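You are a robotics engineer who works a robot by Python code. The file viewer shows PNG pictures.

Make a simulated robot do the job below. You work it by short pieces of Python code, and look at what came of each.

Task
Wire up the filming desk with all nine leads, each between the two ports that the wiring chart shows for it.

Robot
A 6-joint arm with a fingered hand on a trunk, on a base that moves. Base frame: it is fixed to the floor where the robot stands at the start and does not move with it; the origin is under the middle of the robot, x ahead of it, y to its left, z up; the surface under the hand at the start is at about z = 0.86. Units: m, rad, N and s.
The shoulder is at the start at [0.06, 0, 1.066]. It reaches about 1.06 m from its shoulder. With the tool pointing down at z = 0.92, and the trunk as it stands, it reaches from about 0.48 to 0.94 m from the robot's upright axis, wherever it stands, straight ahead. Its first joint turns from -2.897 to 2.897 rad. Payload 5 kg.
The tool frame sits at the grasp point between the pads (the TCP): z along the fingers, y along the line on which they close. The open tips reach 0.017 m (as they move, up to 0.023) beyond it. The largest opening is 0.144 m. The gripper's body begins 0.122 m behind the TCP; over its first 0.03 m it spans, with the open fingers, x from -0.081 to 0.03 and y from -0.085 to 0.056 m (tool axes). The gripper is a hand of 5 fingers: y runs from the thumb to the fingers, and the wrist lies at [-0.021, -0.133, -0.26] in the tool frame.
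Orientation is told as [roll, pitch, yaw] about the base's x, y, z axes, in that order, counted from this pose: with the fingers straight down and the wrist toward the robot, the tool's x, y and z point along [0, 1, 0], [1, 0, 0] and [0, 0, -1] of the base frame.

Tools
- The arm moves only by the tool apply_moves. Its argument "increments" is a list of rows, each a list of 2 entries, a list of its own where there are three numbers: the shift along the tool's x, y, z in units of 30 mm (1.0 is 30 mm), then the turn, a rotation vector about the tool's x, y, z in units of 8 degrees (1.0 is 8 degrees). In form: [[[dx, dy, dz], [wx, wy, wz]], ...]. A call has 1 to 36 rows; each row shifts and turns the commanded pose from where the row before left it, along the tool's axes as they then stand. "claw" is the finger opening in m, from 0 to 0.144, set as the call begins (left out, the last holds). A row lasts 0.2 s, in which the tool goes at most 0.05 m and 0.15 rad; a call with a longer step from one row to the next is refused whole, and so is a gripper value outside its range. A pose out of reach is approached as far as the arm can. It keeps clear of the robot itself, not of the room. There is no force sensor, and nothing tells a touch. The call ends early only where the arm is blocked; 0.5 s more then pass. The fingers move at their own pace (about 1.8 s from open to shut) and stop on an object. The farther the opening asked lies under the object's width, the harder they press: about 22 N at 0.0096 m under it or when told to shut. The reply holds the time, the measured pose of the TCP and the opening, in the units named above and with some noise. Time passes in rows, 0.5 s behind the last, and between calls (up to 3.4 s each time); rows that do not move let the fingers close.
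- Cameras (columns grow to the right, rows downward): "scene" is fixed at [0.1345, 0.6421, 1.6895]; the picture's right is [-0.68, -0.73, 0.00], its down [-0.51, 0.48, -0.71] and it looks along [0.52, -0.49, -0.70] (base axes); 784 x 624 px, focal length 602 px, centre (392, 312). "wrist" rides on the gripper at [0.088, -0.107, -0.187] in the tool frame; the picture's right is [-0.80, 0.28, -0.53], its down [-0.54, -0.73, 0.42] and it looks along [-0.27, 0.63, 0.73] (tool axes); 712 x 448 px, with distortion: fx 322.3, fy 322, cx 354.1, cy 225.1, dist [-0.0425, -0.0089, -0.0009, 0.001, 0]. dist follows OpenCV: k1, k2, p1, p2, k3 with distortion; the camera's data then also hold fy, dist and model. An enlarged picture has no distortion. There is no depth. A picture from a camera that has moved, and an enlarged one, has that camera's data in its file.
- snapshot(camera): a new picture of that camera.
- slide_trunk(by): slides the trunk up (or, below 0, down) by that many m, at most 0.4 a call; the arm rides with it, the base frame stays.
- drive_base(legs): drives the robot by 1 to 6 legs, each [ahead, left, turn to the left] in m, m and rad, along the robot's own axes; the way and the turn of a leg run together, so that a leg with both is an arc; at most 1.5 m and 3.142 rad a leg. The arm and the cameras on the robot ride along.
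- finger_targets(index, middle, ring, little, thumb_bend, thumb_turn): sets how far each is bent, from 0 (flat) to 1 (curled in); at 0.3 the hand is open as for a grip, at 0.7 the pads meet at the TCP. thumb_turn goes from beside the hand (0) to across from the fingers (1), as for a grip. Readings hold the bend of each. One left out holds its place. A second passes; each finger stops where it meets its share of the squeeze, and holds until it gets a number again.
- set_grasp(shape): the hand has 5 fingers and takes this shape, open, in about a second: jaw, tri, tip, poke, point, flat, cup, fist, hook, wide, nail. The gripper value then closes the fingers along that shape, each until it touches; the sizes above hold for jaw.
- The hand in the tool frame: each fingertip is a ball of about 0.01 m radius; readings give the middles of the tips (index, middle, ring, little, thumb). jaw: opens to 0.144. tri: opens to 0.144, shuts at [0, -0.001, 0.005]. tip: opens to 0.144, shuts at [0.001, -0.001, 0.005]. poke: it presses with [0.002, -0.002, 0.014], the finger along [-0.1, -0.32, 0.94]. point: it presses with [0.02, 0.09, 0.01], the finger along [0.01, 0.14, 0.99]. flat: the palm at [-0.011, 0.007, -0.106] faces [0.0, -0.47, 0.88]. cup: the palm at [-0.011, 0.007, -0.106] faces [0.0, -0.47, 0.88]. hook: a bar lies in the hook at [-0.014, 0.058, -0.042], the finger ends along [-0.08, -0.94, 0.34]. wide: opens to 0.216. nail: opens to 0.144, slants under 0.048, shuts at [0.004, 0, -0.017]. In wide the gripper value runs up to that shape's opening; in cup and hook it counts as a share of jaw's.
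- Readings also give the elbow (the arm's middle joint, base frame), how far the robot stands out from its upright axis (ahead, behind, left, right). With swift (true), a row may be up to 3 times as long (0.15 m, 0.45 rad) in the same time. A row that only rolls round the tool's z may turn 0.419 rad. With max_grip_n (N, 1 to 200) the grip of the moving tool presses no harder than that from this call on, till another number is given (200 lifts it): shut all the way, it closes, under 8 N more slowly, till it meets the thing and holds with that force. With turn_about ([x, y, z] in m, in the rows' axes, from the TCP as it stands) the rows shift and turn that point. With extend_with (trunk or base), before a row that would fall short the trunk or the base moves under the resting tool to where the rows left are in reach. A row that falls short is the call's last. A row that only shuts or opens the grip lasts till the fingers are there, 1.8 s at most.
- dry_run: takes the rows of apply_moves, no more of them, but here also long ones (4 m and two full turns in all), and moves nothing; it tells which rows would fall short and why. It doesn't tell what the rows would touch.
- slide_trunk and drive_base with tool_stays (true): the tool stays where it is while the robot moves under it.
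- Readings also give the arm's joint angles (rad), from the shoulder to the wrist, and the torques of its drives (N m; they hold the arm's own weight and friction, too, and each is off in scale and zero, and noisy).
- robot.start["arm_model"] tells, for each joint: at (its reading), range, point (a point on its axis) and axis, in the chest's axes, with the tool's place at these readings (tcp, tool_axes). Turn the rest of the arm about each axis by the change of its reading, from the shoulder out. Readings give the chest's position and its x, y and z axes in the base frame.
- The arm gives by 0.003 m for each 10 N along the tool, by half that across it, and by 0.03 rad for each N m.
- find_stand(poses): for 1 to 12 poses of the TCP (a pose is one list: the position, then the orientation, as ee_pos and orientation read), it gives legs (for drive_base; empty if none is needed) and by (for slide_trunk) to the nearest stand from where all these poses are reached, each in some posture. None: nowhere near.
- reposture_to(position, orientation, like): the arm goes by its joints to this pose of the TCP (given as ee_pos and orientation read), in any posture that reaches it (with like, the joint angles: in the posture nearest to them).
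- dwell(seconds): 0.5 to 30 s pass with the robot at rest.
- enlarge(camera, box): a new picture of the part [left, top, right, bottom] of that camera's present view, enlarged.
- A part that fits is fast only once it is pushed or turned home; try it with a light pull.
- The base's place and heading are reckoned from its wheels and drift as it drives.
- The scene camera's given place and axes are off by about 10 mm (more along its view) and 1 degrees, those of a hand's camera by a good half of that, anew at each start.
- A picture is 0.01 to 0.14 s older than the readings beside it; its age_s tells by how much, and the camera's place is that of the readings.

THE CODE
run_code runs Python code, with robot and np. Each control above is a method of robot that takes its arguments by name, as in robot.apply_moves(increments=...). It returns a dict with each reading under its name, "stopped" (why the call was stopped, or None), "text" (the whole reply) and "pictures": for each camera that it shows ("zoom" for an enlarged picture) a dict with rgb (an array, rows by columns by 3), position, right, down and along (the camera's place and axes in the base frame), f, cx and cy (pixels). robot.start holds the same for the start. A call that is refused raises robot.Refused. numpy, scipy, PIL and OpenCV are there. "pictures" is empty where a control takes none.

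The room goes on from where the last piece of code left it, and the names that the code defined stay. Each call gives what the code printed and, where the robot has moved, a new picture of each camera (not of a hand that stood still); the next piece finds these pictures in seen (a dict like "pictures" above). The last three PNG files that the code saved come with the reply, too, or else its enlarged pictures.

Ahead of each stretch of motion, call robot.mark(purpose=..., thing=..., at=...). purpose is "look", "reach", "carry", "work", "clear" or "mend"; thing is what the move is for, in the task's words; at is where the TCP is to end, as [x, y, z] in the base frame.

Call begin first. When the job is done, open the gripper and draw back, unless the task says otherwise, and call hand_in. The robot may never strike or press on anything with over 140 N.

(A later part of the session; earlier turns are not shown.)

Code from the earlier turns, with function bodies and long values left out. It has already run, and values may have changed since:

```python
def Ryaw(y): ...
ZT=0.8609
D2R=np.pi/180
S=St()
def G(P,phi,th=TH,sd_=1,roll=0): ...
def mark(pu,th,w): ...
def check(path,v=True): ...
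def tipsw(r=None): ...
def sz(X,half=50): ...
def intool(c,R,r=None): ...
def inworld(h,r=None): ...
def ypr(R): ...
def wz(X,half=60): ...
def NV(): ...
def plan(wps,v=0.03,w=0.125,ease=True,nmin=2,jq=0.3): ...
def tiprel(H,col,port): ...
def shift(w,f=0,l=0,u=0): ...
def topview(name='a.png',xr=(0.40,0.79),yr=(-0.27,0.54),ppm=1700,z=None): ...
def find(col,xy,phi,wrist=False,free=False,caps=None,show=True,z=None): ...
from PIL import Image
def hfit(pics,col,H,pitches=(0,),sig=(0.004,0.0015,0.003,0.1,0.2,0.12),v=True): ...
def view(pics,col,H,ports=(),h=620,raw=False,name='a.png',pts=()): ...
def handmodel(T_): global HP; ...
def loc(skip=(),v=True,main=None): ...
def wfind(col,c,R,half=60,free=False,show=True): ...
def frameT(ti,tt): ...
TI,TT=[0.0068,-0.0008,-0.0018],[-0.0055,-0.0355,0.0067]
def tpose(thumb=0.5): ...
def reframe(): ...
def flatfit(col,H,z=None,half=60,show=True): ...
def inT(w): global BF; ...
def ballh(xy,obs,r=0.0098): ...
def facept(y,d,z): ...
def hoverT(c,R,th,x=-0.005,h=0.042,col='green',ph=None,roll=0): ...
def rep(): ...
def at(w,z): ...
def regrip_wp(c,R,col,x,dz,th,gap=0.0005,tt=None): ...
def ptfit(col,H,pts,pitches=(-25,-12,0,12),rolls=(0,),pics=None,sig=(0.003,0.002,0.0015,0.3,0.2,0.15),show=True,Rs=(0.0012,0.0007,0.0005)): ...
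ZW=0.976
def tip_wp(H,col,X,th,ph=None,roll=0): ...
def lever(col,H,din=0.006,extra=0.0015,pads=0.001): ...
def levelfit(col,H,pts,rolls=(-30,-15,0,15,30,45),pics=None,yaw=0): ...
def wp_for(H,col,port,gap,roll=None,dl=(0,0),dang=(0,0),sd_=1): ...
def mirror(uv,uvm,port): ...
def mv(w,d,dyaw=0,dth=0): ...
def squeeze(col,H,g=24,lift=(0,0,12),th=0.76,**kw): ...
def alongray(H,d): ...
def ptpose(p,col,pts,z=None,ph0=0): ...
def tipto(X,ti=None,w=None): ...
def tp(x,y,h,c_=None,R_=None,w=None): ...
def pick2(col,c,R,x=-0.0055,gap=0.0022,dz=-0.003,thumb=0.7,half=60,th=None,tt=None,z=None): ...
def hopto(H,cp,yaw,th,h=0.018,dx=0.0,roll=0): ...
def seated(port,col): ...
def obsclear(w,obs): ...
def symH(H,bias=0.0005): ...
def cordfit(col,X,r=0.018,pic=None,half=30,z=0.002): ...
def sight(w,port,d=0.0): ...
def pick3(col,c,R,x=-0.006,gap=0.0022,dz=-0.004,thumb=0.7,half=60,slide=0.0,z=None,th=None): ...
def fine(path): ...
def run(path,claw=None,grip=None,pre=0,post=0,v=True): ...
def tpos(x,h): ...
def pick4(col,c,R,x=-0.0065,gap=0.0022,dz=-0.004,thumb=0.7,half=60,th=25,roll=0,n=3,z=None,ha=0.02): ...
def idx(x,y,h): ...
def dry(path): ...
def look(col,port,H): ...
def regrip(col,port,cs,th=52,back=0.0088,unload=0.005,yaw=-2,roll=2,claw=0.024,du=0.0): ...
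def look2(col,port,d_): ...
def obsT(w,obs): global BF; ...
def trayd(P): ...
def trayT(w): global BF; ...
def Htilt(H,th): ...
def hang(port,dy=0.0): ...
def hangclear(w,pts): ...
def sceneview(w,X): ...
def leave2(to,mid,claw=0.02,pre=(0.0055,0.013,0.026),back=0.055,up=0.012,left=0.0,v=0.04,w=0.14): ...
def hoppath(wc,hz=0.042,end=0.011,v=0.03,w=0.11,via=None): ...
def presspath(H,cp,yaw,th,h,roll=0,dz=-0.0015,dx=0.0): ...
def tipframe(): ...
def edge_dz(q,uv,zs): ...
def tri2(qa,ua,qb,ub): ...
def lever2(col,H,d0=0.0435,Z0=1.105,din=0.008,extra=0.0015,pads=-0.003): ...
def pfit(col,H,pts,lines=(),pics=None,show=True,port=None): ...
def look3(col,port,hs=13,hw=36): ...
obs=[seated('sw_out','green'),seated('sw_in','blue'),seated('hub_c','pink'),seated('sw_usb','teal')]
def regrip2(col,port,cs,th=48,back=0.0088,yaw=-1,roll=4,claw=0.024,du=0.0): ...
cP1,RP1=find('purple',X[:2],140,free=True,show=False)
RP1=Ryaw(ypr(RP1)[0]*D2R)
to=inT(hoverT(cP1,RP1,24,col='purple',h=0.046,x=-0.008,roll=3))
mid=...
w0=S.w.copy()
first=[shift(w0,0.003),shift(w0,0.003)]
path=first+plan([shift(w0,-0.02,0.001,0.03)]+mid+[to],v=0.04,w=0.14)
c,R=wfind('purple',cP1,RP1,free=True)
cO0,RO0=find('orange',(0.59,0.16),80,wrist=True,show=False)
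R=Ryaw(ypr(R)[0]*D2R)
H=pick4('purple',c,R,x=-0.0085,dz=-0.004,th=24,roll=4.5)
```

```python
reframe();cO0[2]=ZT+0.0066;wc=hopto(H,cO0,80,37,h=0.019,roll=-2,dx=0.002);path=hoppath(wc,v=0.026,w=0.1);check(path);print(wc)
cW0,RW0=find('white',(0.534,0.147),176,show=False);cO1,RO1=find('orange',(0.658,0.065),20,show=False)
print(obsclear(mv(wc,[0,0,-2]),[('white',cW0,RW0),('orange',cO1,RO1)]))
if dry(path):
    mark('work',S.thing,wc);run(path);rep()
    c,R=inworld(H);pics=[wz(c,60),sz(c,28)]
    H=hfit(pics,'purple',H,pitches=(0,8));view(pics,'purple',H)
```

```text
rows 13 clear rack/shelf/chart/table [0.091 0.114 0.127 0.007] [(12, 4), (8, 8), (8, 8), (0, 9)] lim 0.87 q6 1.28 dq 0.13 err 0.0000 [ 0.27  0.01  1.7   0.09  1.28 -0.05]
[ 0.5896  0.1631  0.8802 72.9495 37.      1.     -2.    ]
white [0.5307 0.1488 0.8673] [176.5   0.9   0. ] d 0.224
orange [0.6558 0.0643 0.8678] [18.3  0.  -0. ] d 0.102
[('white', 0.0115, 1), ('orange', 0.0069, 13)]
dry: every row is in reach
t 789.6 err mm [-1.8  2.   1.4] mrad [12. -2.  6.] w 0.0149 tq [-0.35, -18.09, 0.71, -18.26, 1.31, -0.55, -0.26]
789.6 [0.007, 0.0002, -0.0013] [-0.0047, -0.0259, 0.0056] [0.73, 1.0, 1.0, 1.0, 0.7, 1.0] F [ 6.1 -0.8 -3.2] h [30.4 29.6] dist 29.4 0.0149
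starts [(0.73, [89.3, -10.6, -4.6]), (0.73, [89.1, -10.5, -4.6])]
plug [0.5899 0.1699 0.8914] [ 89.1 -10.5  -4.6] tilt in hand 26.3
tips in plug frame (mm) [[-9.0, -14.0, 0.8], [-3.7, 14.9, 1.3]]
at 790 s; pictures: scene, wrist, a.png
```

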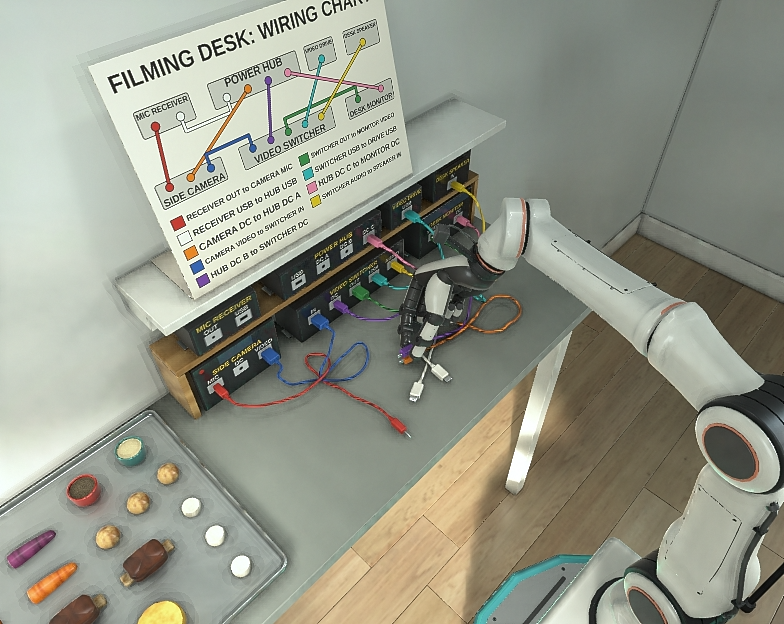

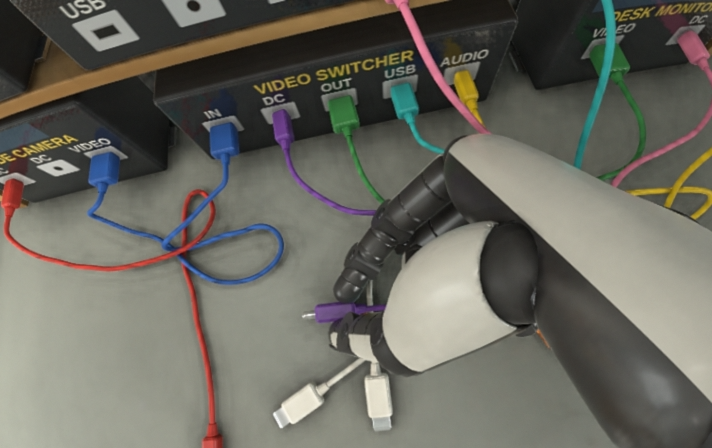

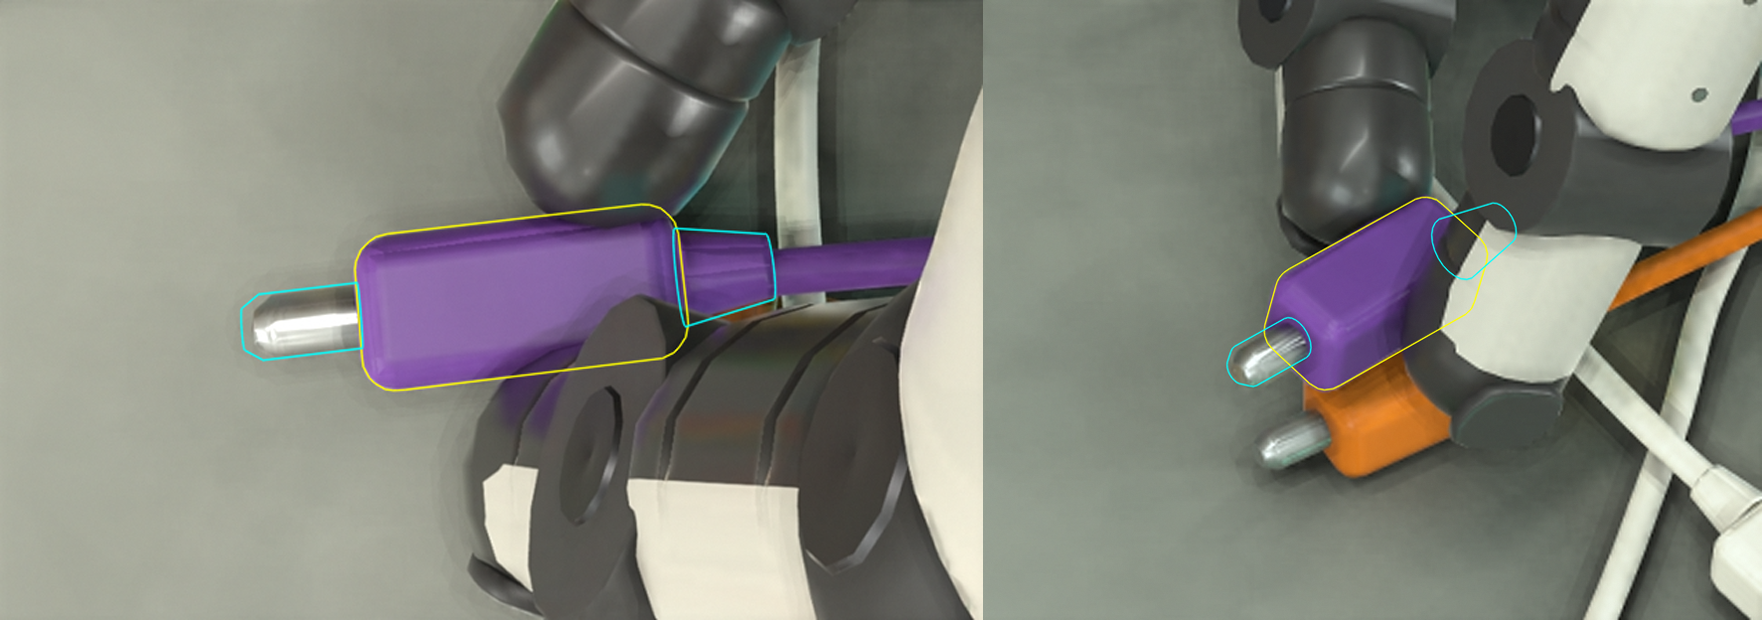

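```python
def press2(H,cp,yaw,th,hp,roll=-1,dx=0.0,give=0.001):
    "press so that the pads end at height hp"
    reframe();pn=tipsw()[[0,4]].mean(0);e=pn-S.w[:3];w=hopto(H,cp,yaw,th,h=hp,roll=roll,dx=dx);w[:3]-=e;w[2]-=give
    a=S.w+(w-S.w)*0.6;a[2]=S.w[2]-0.0015;b=w.copy();b[2]=S.w[2]+0.45*(w[2]-S.w[2]);c_=w.copy();c_[2]=S.w[2]+0.8*(w[2]-S.w[2]);print('err',(1000*e).round(1),'down %.1f'%(1000*(S.w[2]-w[2])))
    return [a,b,c_,w]
path=press2(H,cO0,84,37,0.0178,dx=0.001);check(path)
S.h0=S.last;run(path);rep()
H=flatfit('purple',H,z=0.0198)
```

```text
err [-1.8  1.9  1.4] down 13.2
rows 4 clear rack/shelf/chart/table [0.094 0.122 0.129 0.004] [(0, 4), (3, 18), (3, 18), (3, 11)] lim 0.82 q6 1.21 dq 0.08 err 0.0000 [ 0.25 -0.01  1.75  0.07  1.21  0.05]
t 790.7 err mm [-0.4  1.7  4. ] mrad [16. -4.  8.] w 0.0147 tq [-0.09, -14.45, 0.58, -14.59, -0.17, -0.54, -0.61]
790.7 [0.0068, -0.0008, -0.0019] [-0.0047, -0.0259, 0.0056] [0.74, 1.0, 1.0, 1.0, 0.7, 1.0] F [-2.  -0.9 -7.2] h [20.5 19.2] dist 28.6 0.0147
fit d [-0.   0.1 -0.2] [ 0.1  0.3 -1.8] +- [0.4 0.2 1.1] [1.6 1.7 0.7] n [88, 55] rms 0.15
purple [0.5913 0.1683 0.8809] h 19.7 [78.7  0.4 -0.4]
tips in plug frame (mm) [[-7.8, -14.4, 0.7], [-5.3, 14.1, -0.4]]
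tilt 38.2
at 791 s; pictures: scene, wrist, a.png
```

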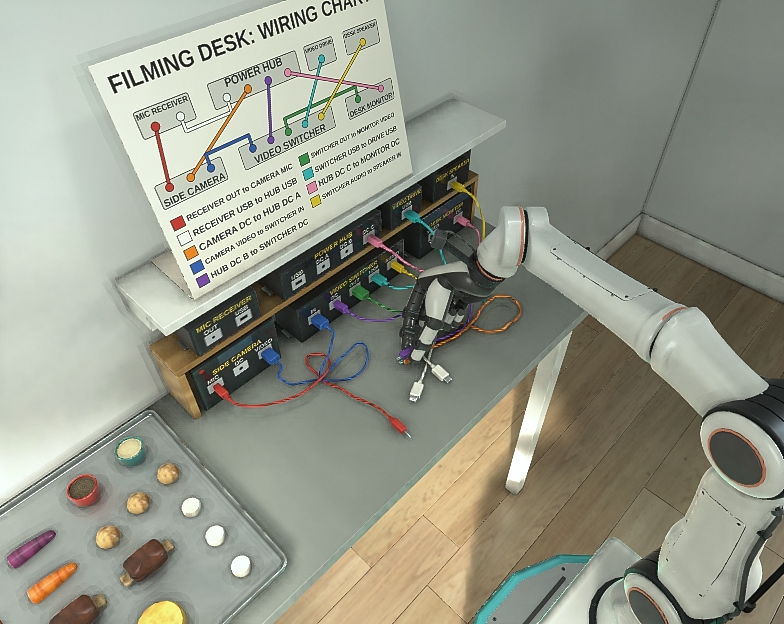

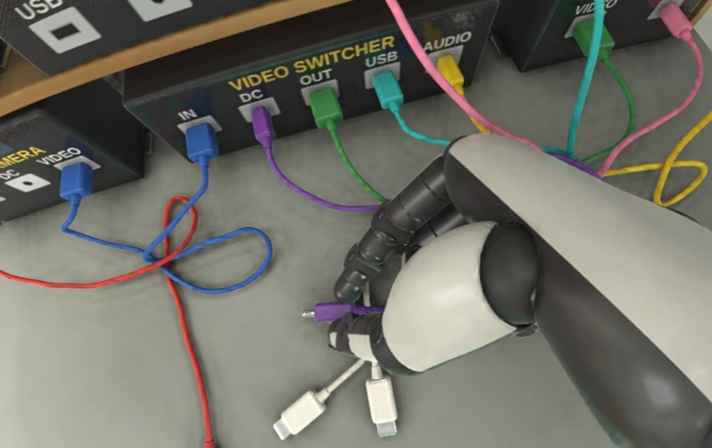

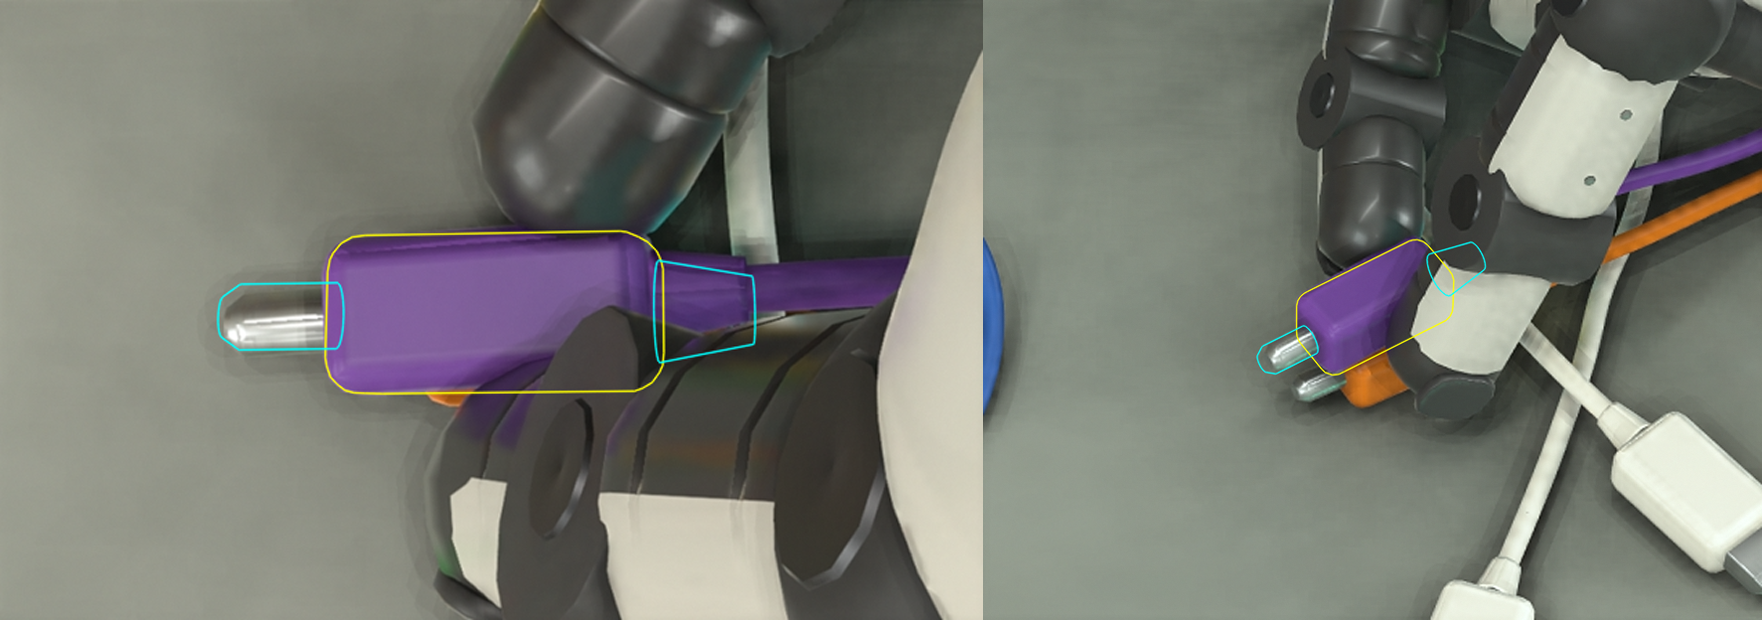

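```python
run([mv(S.w,[0,0,-1.6]),mv(S.w,[0,0,-3])]);rep()
c,R=inworld(H);c[2]=ZT+0.0198;H=intool(c,R);pics=[wz(c,60),sz(c,22)]
H=hfit(pics,'purple',H,pitches=(0,-5),sig=(0.002,0.002,0.001,0.15,0.08,0.1));view(pics,'purple',H)
```

```text
t 791.6 err mm [-1.   0.4  5.2] mrad [16. -4.  8.] w 0.0141 tq [1.07, -12.26, 1.21, -13.84, -0.52, -0.72, -0.63]
791.6 [0.0077, -0.0009, -0.0016] [-0.0031, -0.0258, 0.0072] [0.73, 1.0, 1.0, 1.0, 0.7, 1.0] F [-1.4 -1.4 -9.6] h [18.9 16.9] dist 28.5 0.0141
starts [(0.76, [80.2, 0.2, -4.8]), (0.75, [80.8, -0.8, -5.2])]
plug [0.5919 0.1677 0.8812] [80.2  0.2 -4.8] tilt in hand 38.0
tips in plug frame (mm) [[-8.2, -13.3, -2.2], [-3.7, 14.9, -1.8]]
at 792 s; pictures: scene, wrist, a.png
```

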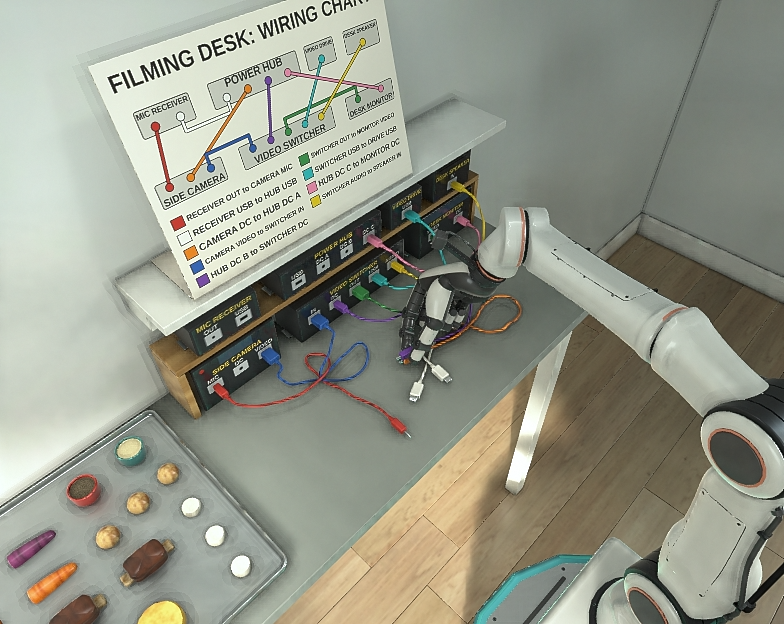

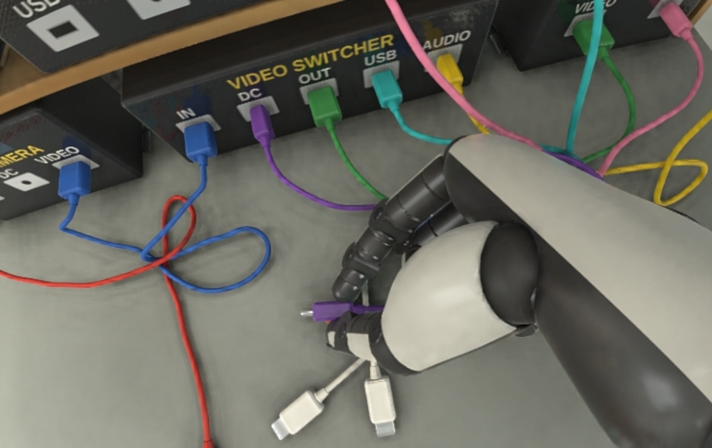

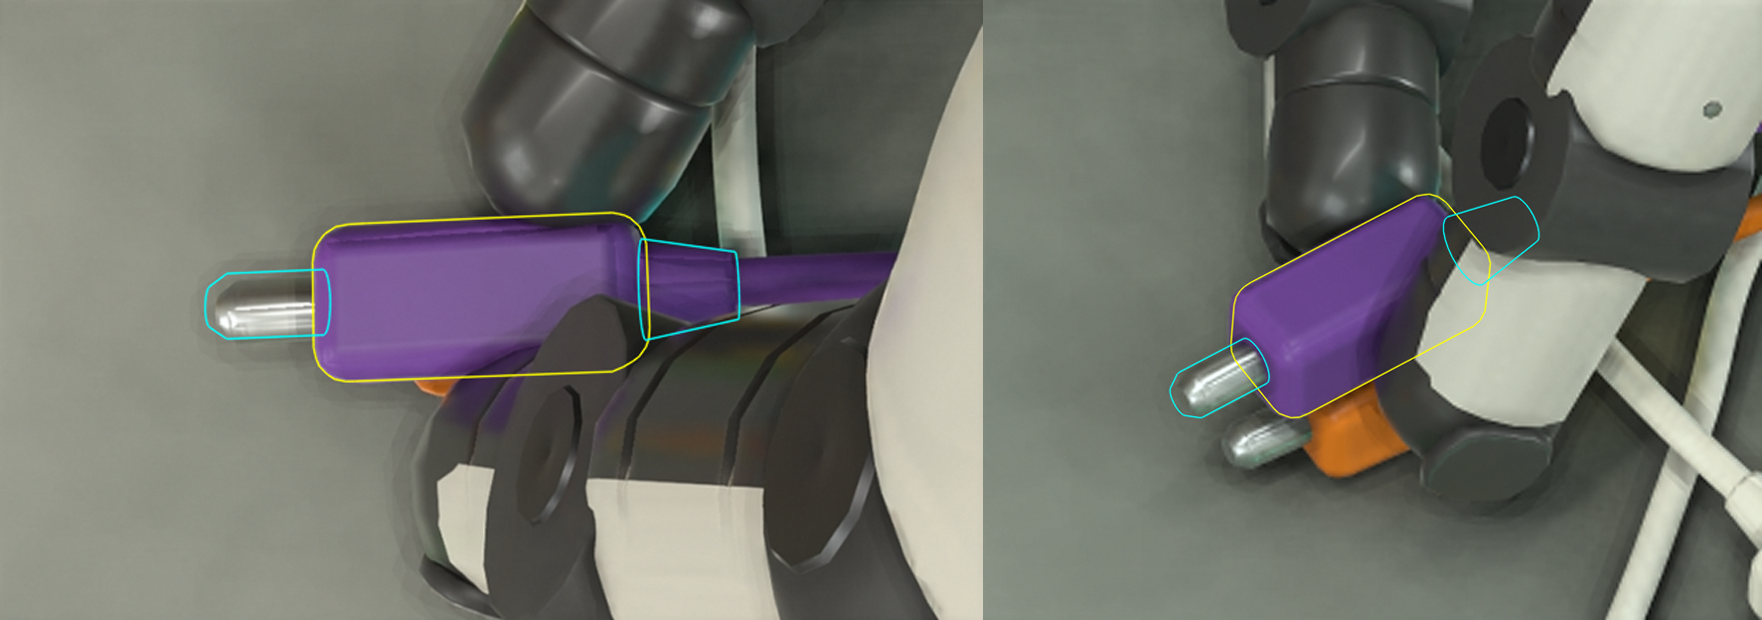

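```python
mark('carry',S.thing,mv(S.w,[0,0,18]))
H=squeeze('purple',H,g=22,lift=(0,0,18),th=0.73,n=2)
```

```text
t 792.6 err mm [0.1 0.9 1. ] mrad [15. -4.  8.] w 0.0131 tq [-0.42, -17.37, 0.7, -18.8, 1.32, -0.46, -0.3]
792.6 [0.0084, 0.0047, 0.0004] [-0.0025, -0.0206, 0.0059] [0.72, 1.0, 1.0, 1.0, 0.7, 1.0] F [-0.1  0.1  0.1] h [29.3 29.9] dist 28.1 0.0131
793.5 [0.0092, 0.0102, 0.0019] [-0.0009, -0.0154, 0.005] [0.71, 1.0, 1.0, 1.0, 0.7, 1.0] F [ 0.3 -0.2 -0.8] h [26.3 29.3] dist 27.7 0.0137
starts [(0.75, [84.5, -1.5, 10.1]), (0.75, [84.1, -0.4, 10.8])]
plug [0.6007 0.1662 0.8903] [84.1 -0.4 10.8] tilt in hand 37.3
tips in plug frame (mm) [[-8.3, -15.0, 0.1], [-4.8, 12.4, -2.1]]
at 794 s; pictures: scene, wrist, a.png
```

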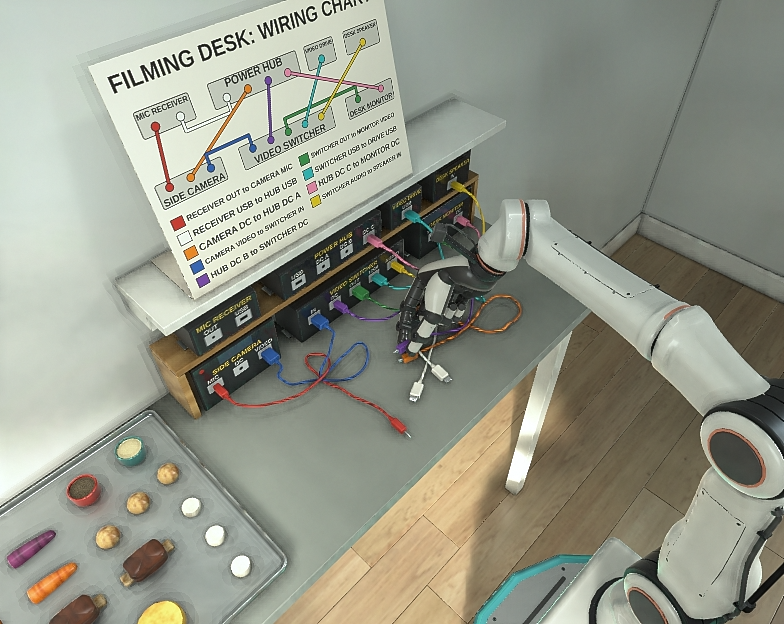

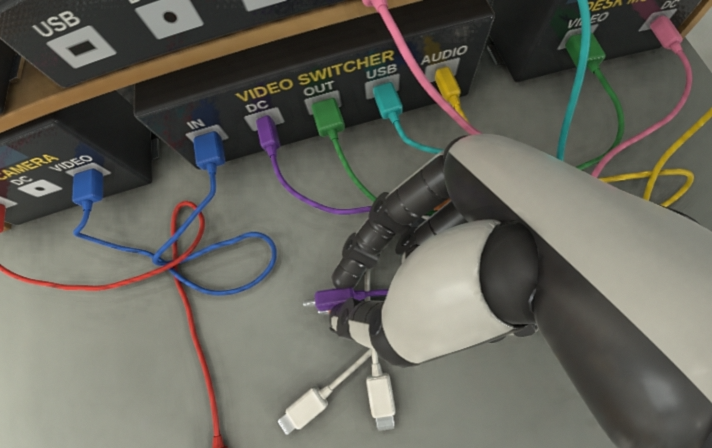

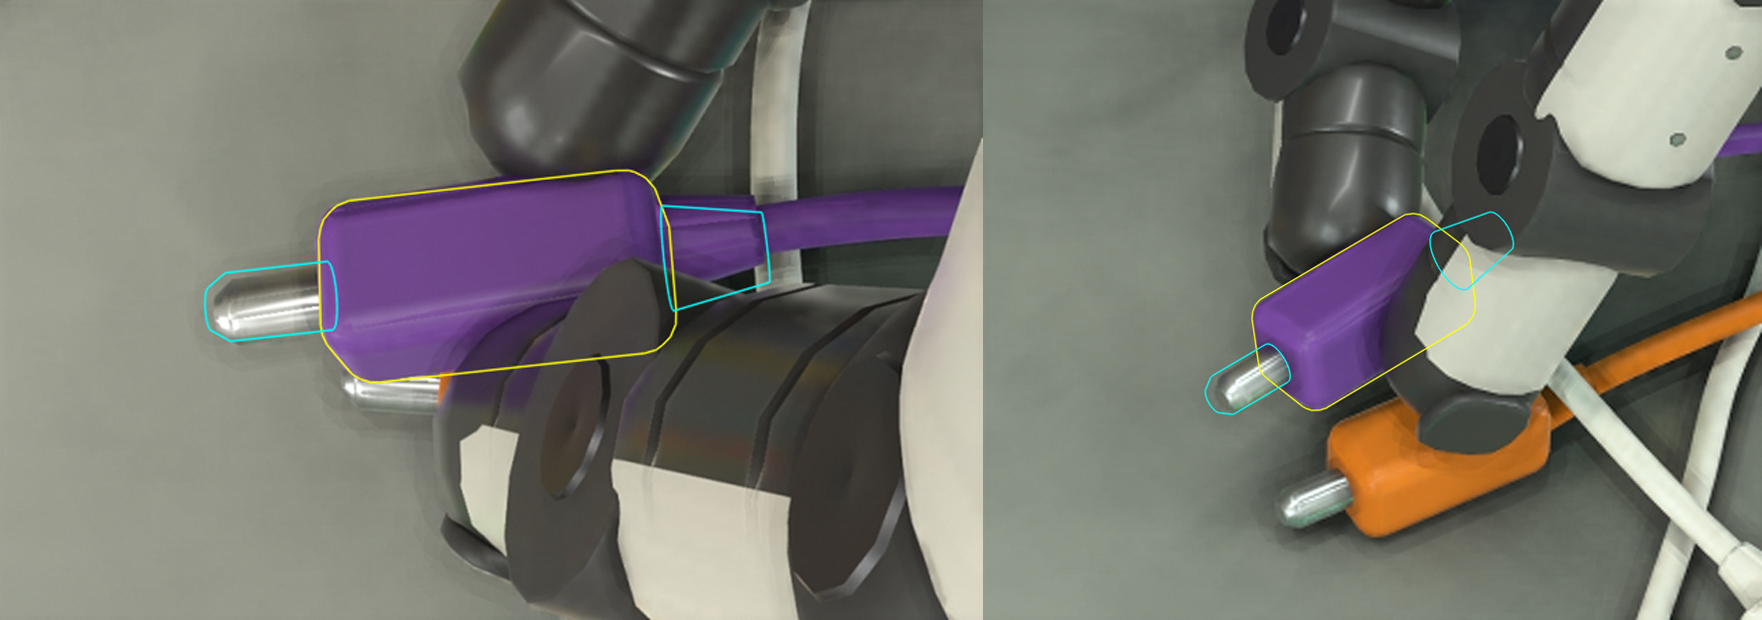

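```python
reframe()
obs=[seated('hub_c','pink'),seated('sw_dc','purple'),seated('sw_out','green'),seated('sw_in','blue')]
for th in(50,54,58):
  for hr in(0,-8):
    S.hroll=hr;H2=Htilt(H,th);w=wp_for(H2,'purple','hub_b',-0.010);print(th,hr,obsclear(w,obs[:1]),sight(w,'hub_b'));check([w])
wl=tip_wp(H,'purple',facept(0.18,0.016,ZW-0.010),62);print(wl,obsclear(wl,obs))
wps=[mv(S.w,[0,0,25]),G([0.635,0.175,0.945],40,50,1,3),shift(wl,-0.018,0,0.003),wl];wps[0][3]-=6
path=plan(wps,v=0.03,w=0.12);b=check(path);print(min(min(o[1] for o in obsclear(a,obs)) for a in path))
if b[0].min()>0.008 and b[4]<0.002 and dry(path):
    mark('carry',S.thing,path[-1]);run(path);rep();loc()
    c,R=inworld(H);pics=[wz(c,55),sz(c,24)]
    H=hfit(pics,'purple',H,pitches=(0,));view(pics,'purple',H);print(tiprel(H,'purple','sw_dc'))
```

```text
50 0 [('pink', 0.0039, 9)] (-0.005, array([-0.09 ,  0.053,  0.214]))
rows 1 clear rack/shelf/chart/table [0.006 0.018 0.037 0.122] [(0, 1), (0, 6), (0, 7), (0, 13)] lim 0.87 q6 1.52 dq 2.10 err 0.0000 [-0.25  0.16  1.35 -1.14  1.52  2.13]
50 -8 [('pink', 0.0047, 9)] (-0.004, array([-0.09 ,  0.082,  0.205]))
rows 1 clear rack/shelf/chart/table [0.006 0.023 0.04  0.123] [(0, 1), (0, 6), (0, 7), (0, 13)] lim 0.84 q6 1.55 dq 2.13 err 0.0000 [-0.3   0.17  1.39 -1.3   1.55  2.16]
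54 0 [('pink', 0.0038, 3)] (0.002, array([-0.105,  0.054,  0.209]))
rows 1 clear rack/shelf/chart/table [0.006 0.023 0.045 0.115] [(0, 1), (0, 6), (0, 6), (0, 13)] lim 0.75 q6 1.43 dq 2.22 err 0.0000 [-0.26  0.12  1.44 -1.15  1.43  2.25]
54 -8 [('pink', 0.0036, 9)] (0.005, array([-0.105,  0.083,  0.199]))
rows 1 clear rack/shelf/chart/table [0.006 0.028 0.047 0.116] [(0, 1), (0, 6), (0, 7), (0, 13)] lim 0.72 q6 1.46 dq 2.25 err 0.0000 [-0.31  0.13  1.47 -1.31  1.46  2.28]
58 0 [('pink', 0.0017, 3)] (0.01, array([-0.119,  0.056,  0.202]))
rows 1 clear rack/shelf/chart/table [0.006 0.029 0.05  0.109] [(0, 1), (0, 6), (0, 6), (0, 13)] lim 0.63 q6 1.34 dq 2.34 err 0.0000 [-0.27  0.08  1.52 -1.18  1.34  2.37]
58 -8 [('pink', 0.003, 9)] (0.013, array([-0.119,  0.084,  0.192]))
rows 1 clear rack/shelf/chart/table [0.006 0.034 0.055 0.11 ] [(0, 1), (0, 6), (0, 7), (0, 13)] lim 0.60 q6 1.38 dq 2.37 err 0.0000 [-0.32  0.09  1.55 -1.34  1.38  2.4 ]
[ 0.7095  0.1775  0.9527 -5.5091 62.      1.      0.    ] [('pink', 0.0476, 3), ('purple', 0.0314, 1), ('green', 0.031, 9), ('blue', 0.05, 1)]
rows 16 clear rack/shelf/chart/table [0.029 0.092 0.111 0.033] [(15, 1), (15, 7), (15, 7), (0, 11)] lim 0.32 q6 0.80 dq 0.28 err 0.0000 [-0.34  0.01  1.76 -1.29  1.23  2.68]
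0.031
dry: every row is in reach
t 797.1 err mm [0.  0.3 0.8] mrad [14. -4.  6.] w 0.0136 tq [-0.21, -17.83, 0.51, -17.97, -2.82, -1.08, -0.34]
797.1 [0.0095, 0.0103, 0.0023] [-0.0012, -0.0141, 0.0046] [0.71, 1.0, 1.0, 1.0, 0.69, 1.0] F [10.5 -8.2  4.3] h [92.1 91.9] dist 26.7 0.0136
loc d [0.  0.2 1. ] [ 3.  2. -1.] +- [0.2 0.1 0.2] {'hub_a': 0.05, 'sw_in': 0.02, 'sw_dc': 0.02, 'sw_usb': 0.04, 'sw_aud': 0.06, 'hub_b': 0.01, 'hub_c': 0.05, 'drv_usb': 0.09}
starts [(0.91, [0.6, -19.2, 5.2])]
plug [0.7147 0.1784 0.9574] [  0.6 -19.2   5.2] tilt in hand 42.8
tips in plug frame (mm) [[-6.8, -14.2, 0.4], [-5.3, 12.3, -2.7]]
(array([-15.62, -15.59,  57.93]), array([  0.6, -19.2,   5.2]))
at 797 s; pictures: scene, wrist, a.png
```

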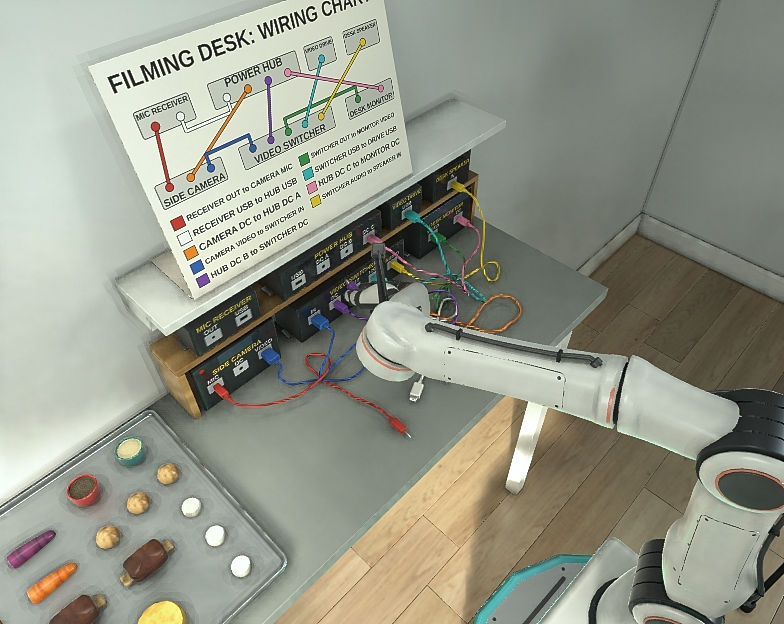

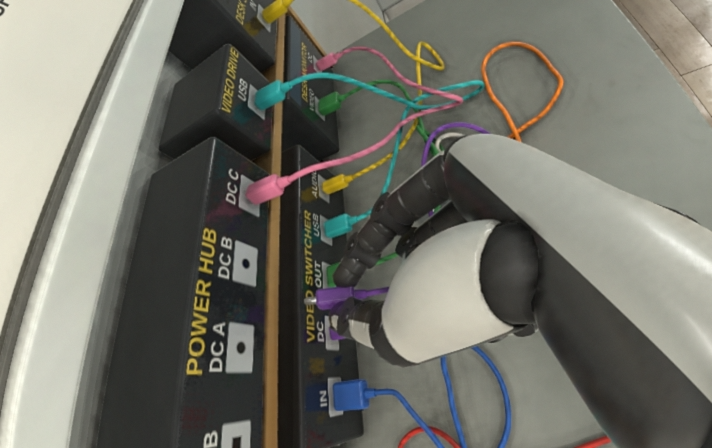

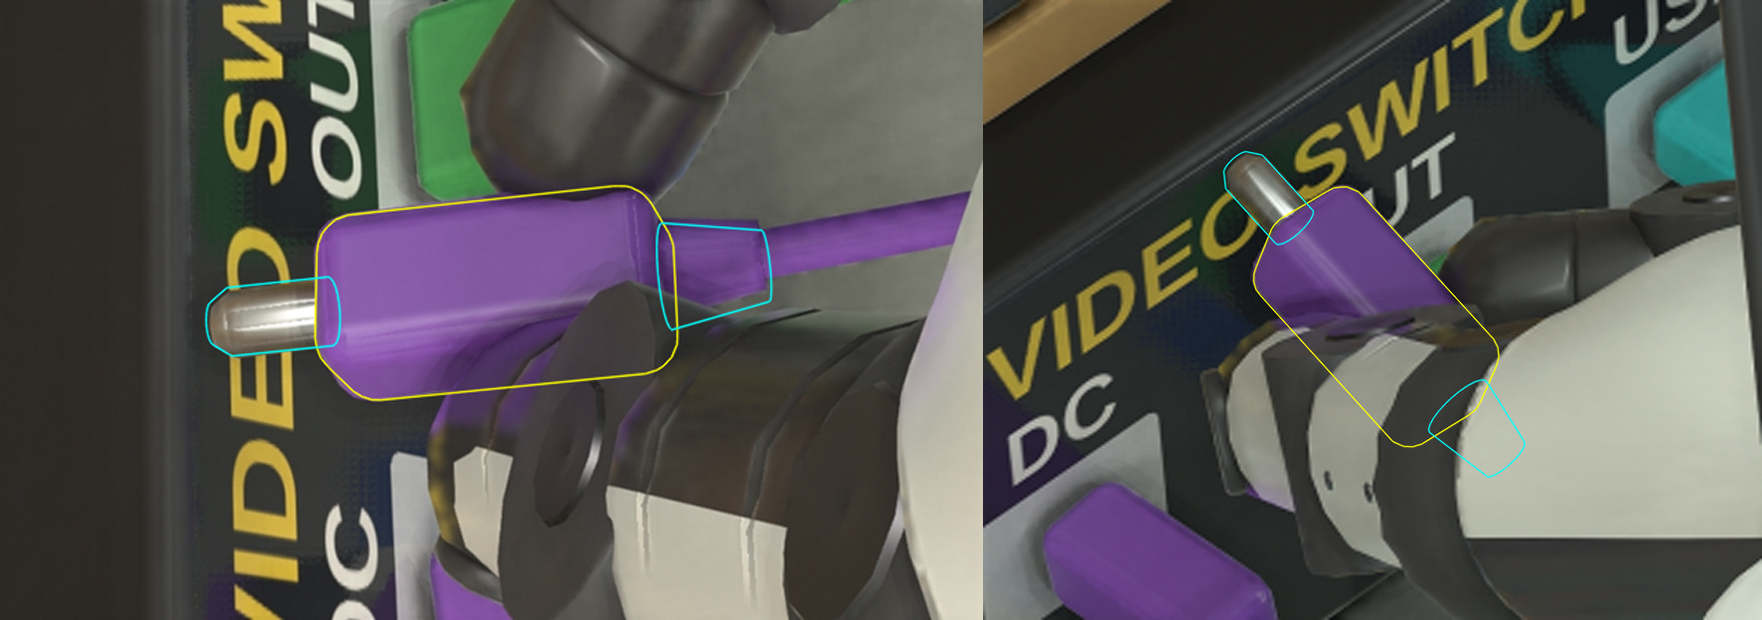

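```python
mark('work',S.thing,shift(S.w,0.02,0,0.018))
r=lever('purple',H,pads=-0.0015,extra=0.001);rep();loc(v=False)
H2=Htilt(H,62);c,R=inworld(H2);pics=[wz(c,55),sz(c,24)]
H2=hfit(pics,'purple',H2,pitches=(0,-5));view(pics,'purple',H2)
```

```text
in 21.6 back 2.0 up 18.3
rows 8 clear rack/shelf/chart/table [0.007 0.065 0.084 0.048] [(2, 1), (7, 7), (7, 7), (0, 13)] lim 0.33 q6 1.22 dq 0.03 err 0.0000 [-0.33  0.06  1.67 -1.27  1.25  2.62]
t 798.9 err mm [-2.5 -0.6  1.7] mrad [14. -4.  7.] w 0.0078 tq [0.13, -19.08, 0.85, -17.97, -3.07, -1.33, -0.28]
798.9 [0.0105, 0.0115, 0.003] [0.0004, -0.0086, 0.0033] [0.71, 1.0, 1.0, 1.0, 0.71, 1.0] F [ 0.6 -0.3  0.9] h [111.3 110.9] dist 22.5 0.0078
starts [(0.49, [-11.8, 2.3, 5.4]), (0.51, [-10.4, 0.3, 5.6])]
plug [0.7325 0.1758 0.9714] [-10.4   0.3   5.6] tilt in hand 62.2
tips in plug frame (mm) [[-1.8, -14.0, 2.7], [-6.7, 7.8, 0.2]]
at 799 s; pictures: scene, wrist, a.png
```

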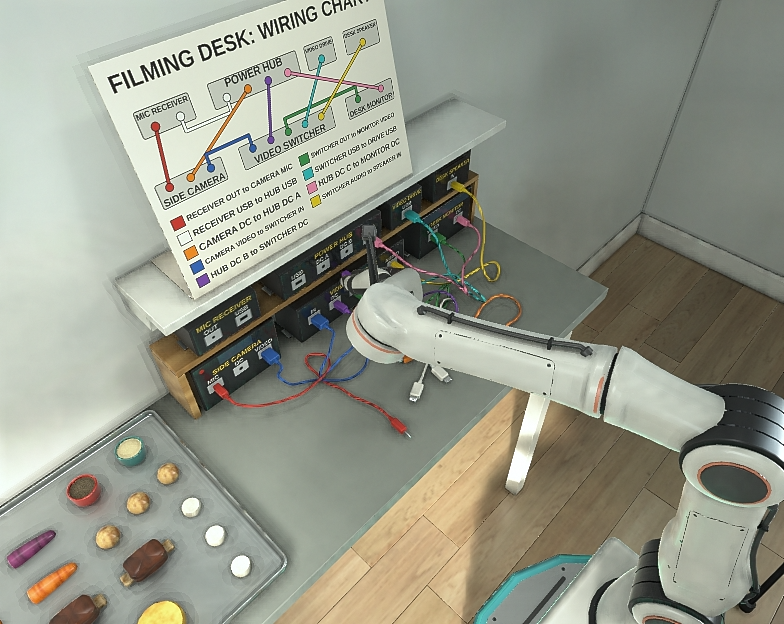

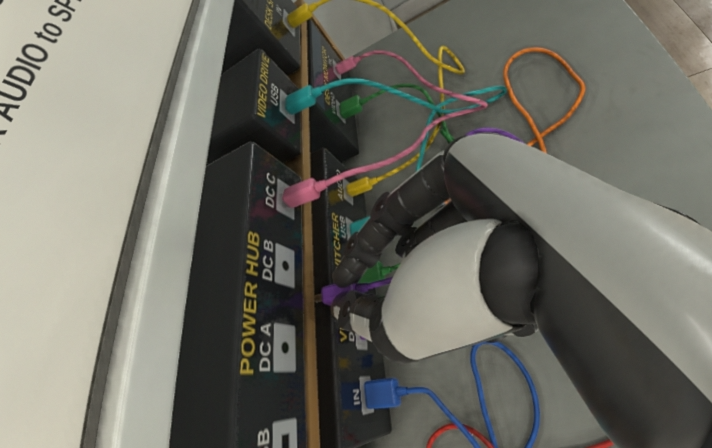

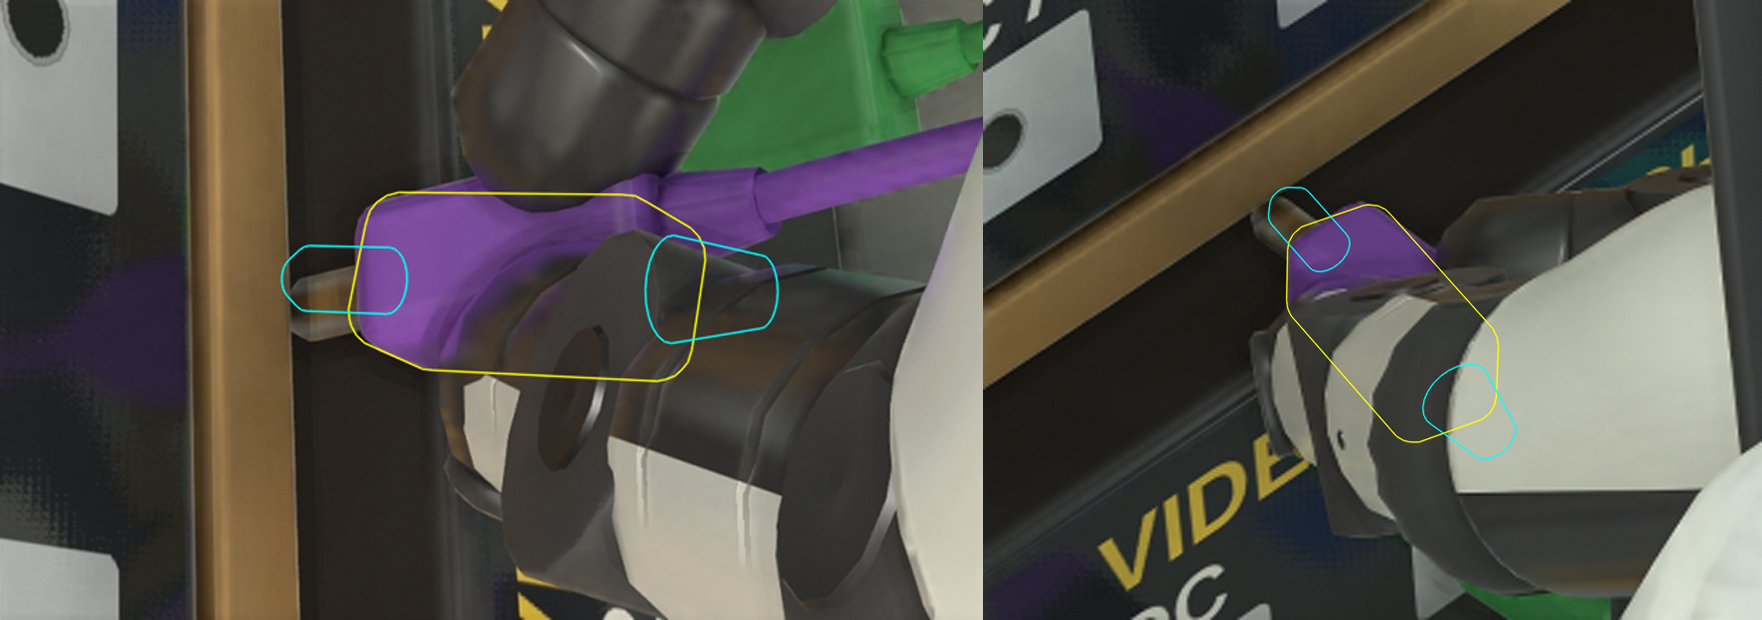

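```python
H2=pfit('purple',H2,[(23.5,(286,319)),(-22,(767,196)),(23.5,(1259,211))],lines=[(352,302),(1290,232)])
```

```text
plug [0.7327 0.1734 0.9708] [ 4.3 -3.5  5.2] tilt 58.7 res [ 1.2 -0.3 -0.   0.  -0.9 -1.  -0.  -0.2]
tips in plug frame (mm) [[-5.1, -10.7, 3.2], [-4.4, 11.7, 0.8]]
at 799 s; pictures: a.png
```

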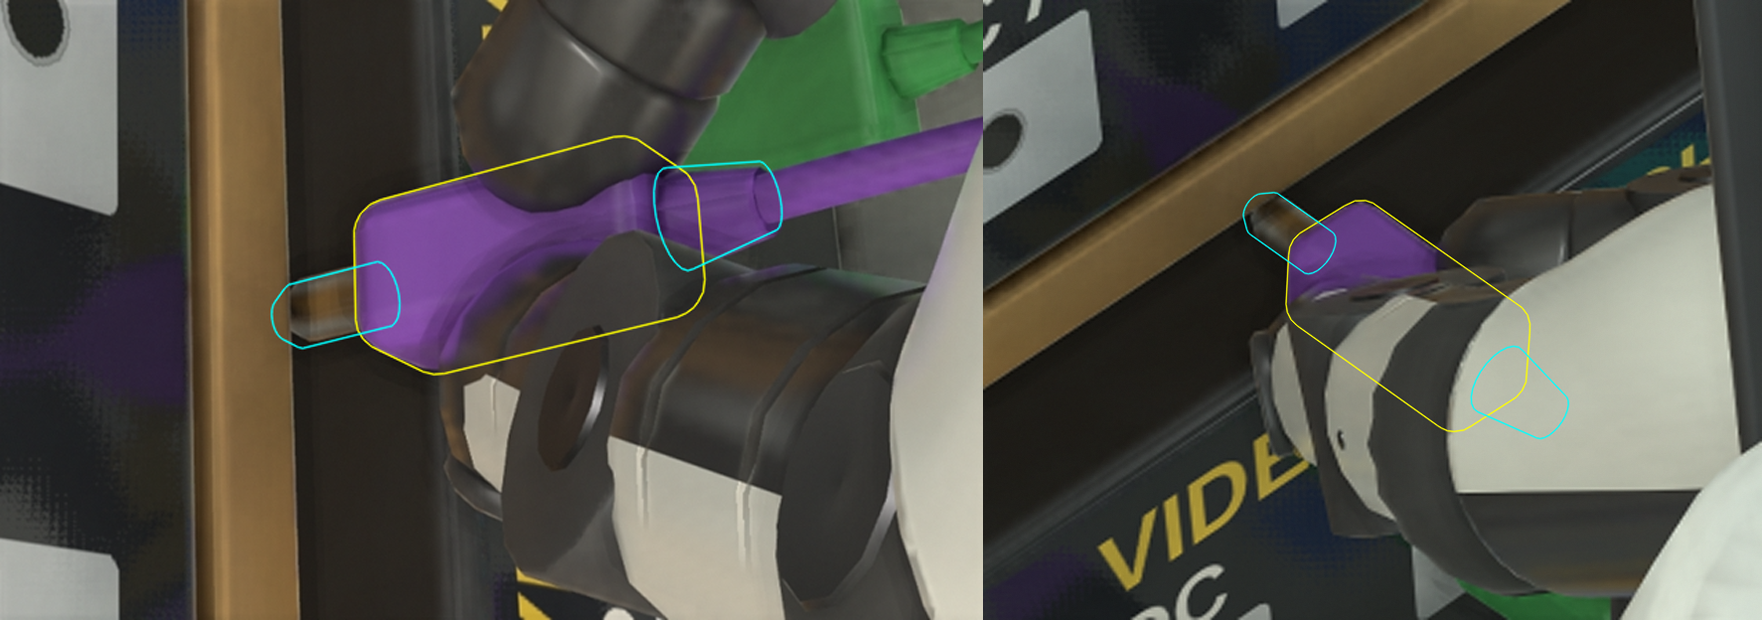

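```python
reframe();H=Htilt(H2,55);S.hroll=-3
ws=wp_for(H,'purple','hub_b',0.011);print(ws,obsclear(ws,obs[:1]))
path=[shift(S.w,-0.001,0,-0.003)];w0=S.w.copy();S.w=path[0];path+=plan([shift(w0,-0.017,0,-0.002),shift(ws,-0.003,0.004,-0.016),ws],v=0.02);S.w=w0;b=check(path)
if dry(path):
    mark('carry',S.thing,ws);run(path);rep();loc(main='hub_b')
    c,R=inworld(H);pics=[wz(c+0.008*NV(),55),sz(c+0.008*NV(),24)]
    H=hfit(pics,'purple',H,pitches=(0,-5,5),sig=(0.002,0.0015,0.002,0.1,0.1,0.05));view(pics,'purple',H,['hub_b']);print(tiprel(H,'purple','hub_b'))
```

```text
[ 0.7142  0.1565  1.0101  0.5061 55.1001  1.     -3.    ] [('pink', 0.019, 3)]
rows 6 clear rack/shelf/chart/table [0.013 0.035 0.055 0.063] [(0, 1), (5, 6), (5, 6), (0, 13)] lim 0.37 q6 1.25 dq 0.15 err 0.0000 [-0.31  0.08  1.49 -1.24  1.48  2.31]
dry: every row is in reach
t 800.6 err mm [ 0.4 -1.6  1.4] mrad [10. -5. 10.] w 0.0075 tq [-0.84, -18.55, 0.92, -17.77, -2.92, -1.33, -0.35]
800.6 [0.0105, 0.0115, 0.003] [0.0011, -0.0095, 0.0035] [0.71, 1.0, 1.0, 1.0, 0.71, 1.0] F [0.4 0.6 0.6] h [150.7 150.5] dist 23.0 0.0075
loc d [-1.  -0.3 -0.3] [ 2.  5. -2.] +- [0.2 0.1 0.2] {'hub_a': 0.04, 'sw_in': 0.01, 'sw_dc': 0.04, 'hub_b': 0.0, 'hub_c': 0.04, 'drv_usb': 0.02}
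starts [(0.52, [-4.3, -7.6, 2.9]), (0.52, [-4.3, -7.9, 2.5]), (0.52, [-4.4, -7.4, 3.0])]
plug [0.7178 0.156  1.0086] [-4.3 -7.9  2.5] tilt in hand 47.4
tips in plug frame (mm) [[-2.6, -12.6, 4.0], [-4.0, 10.3, 3.0]]
(array([-12.49,  -3.04,   3.84]), array([-4.3, -7.9,  2.5]))
at 801 s; pictures: scene, wrist, a.png
```

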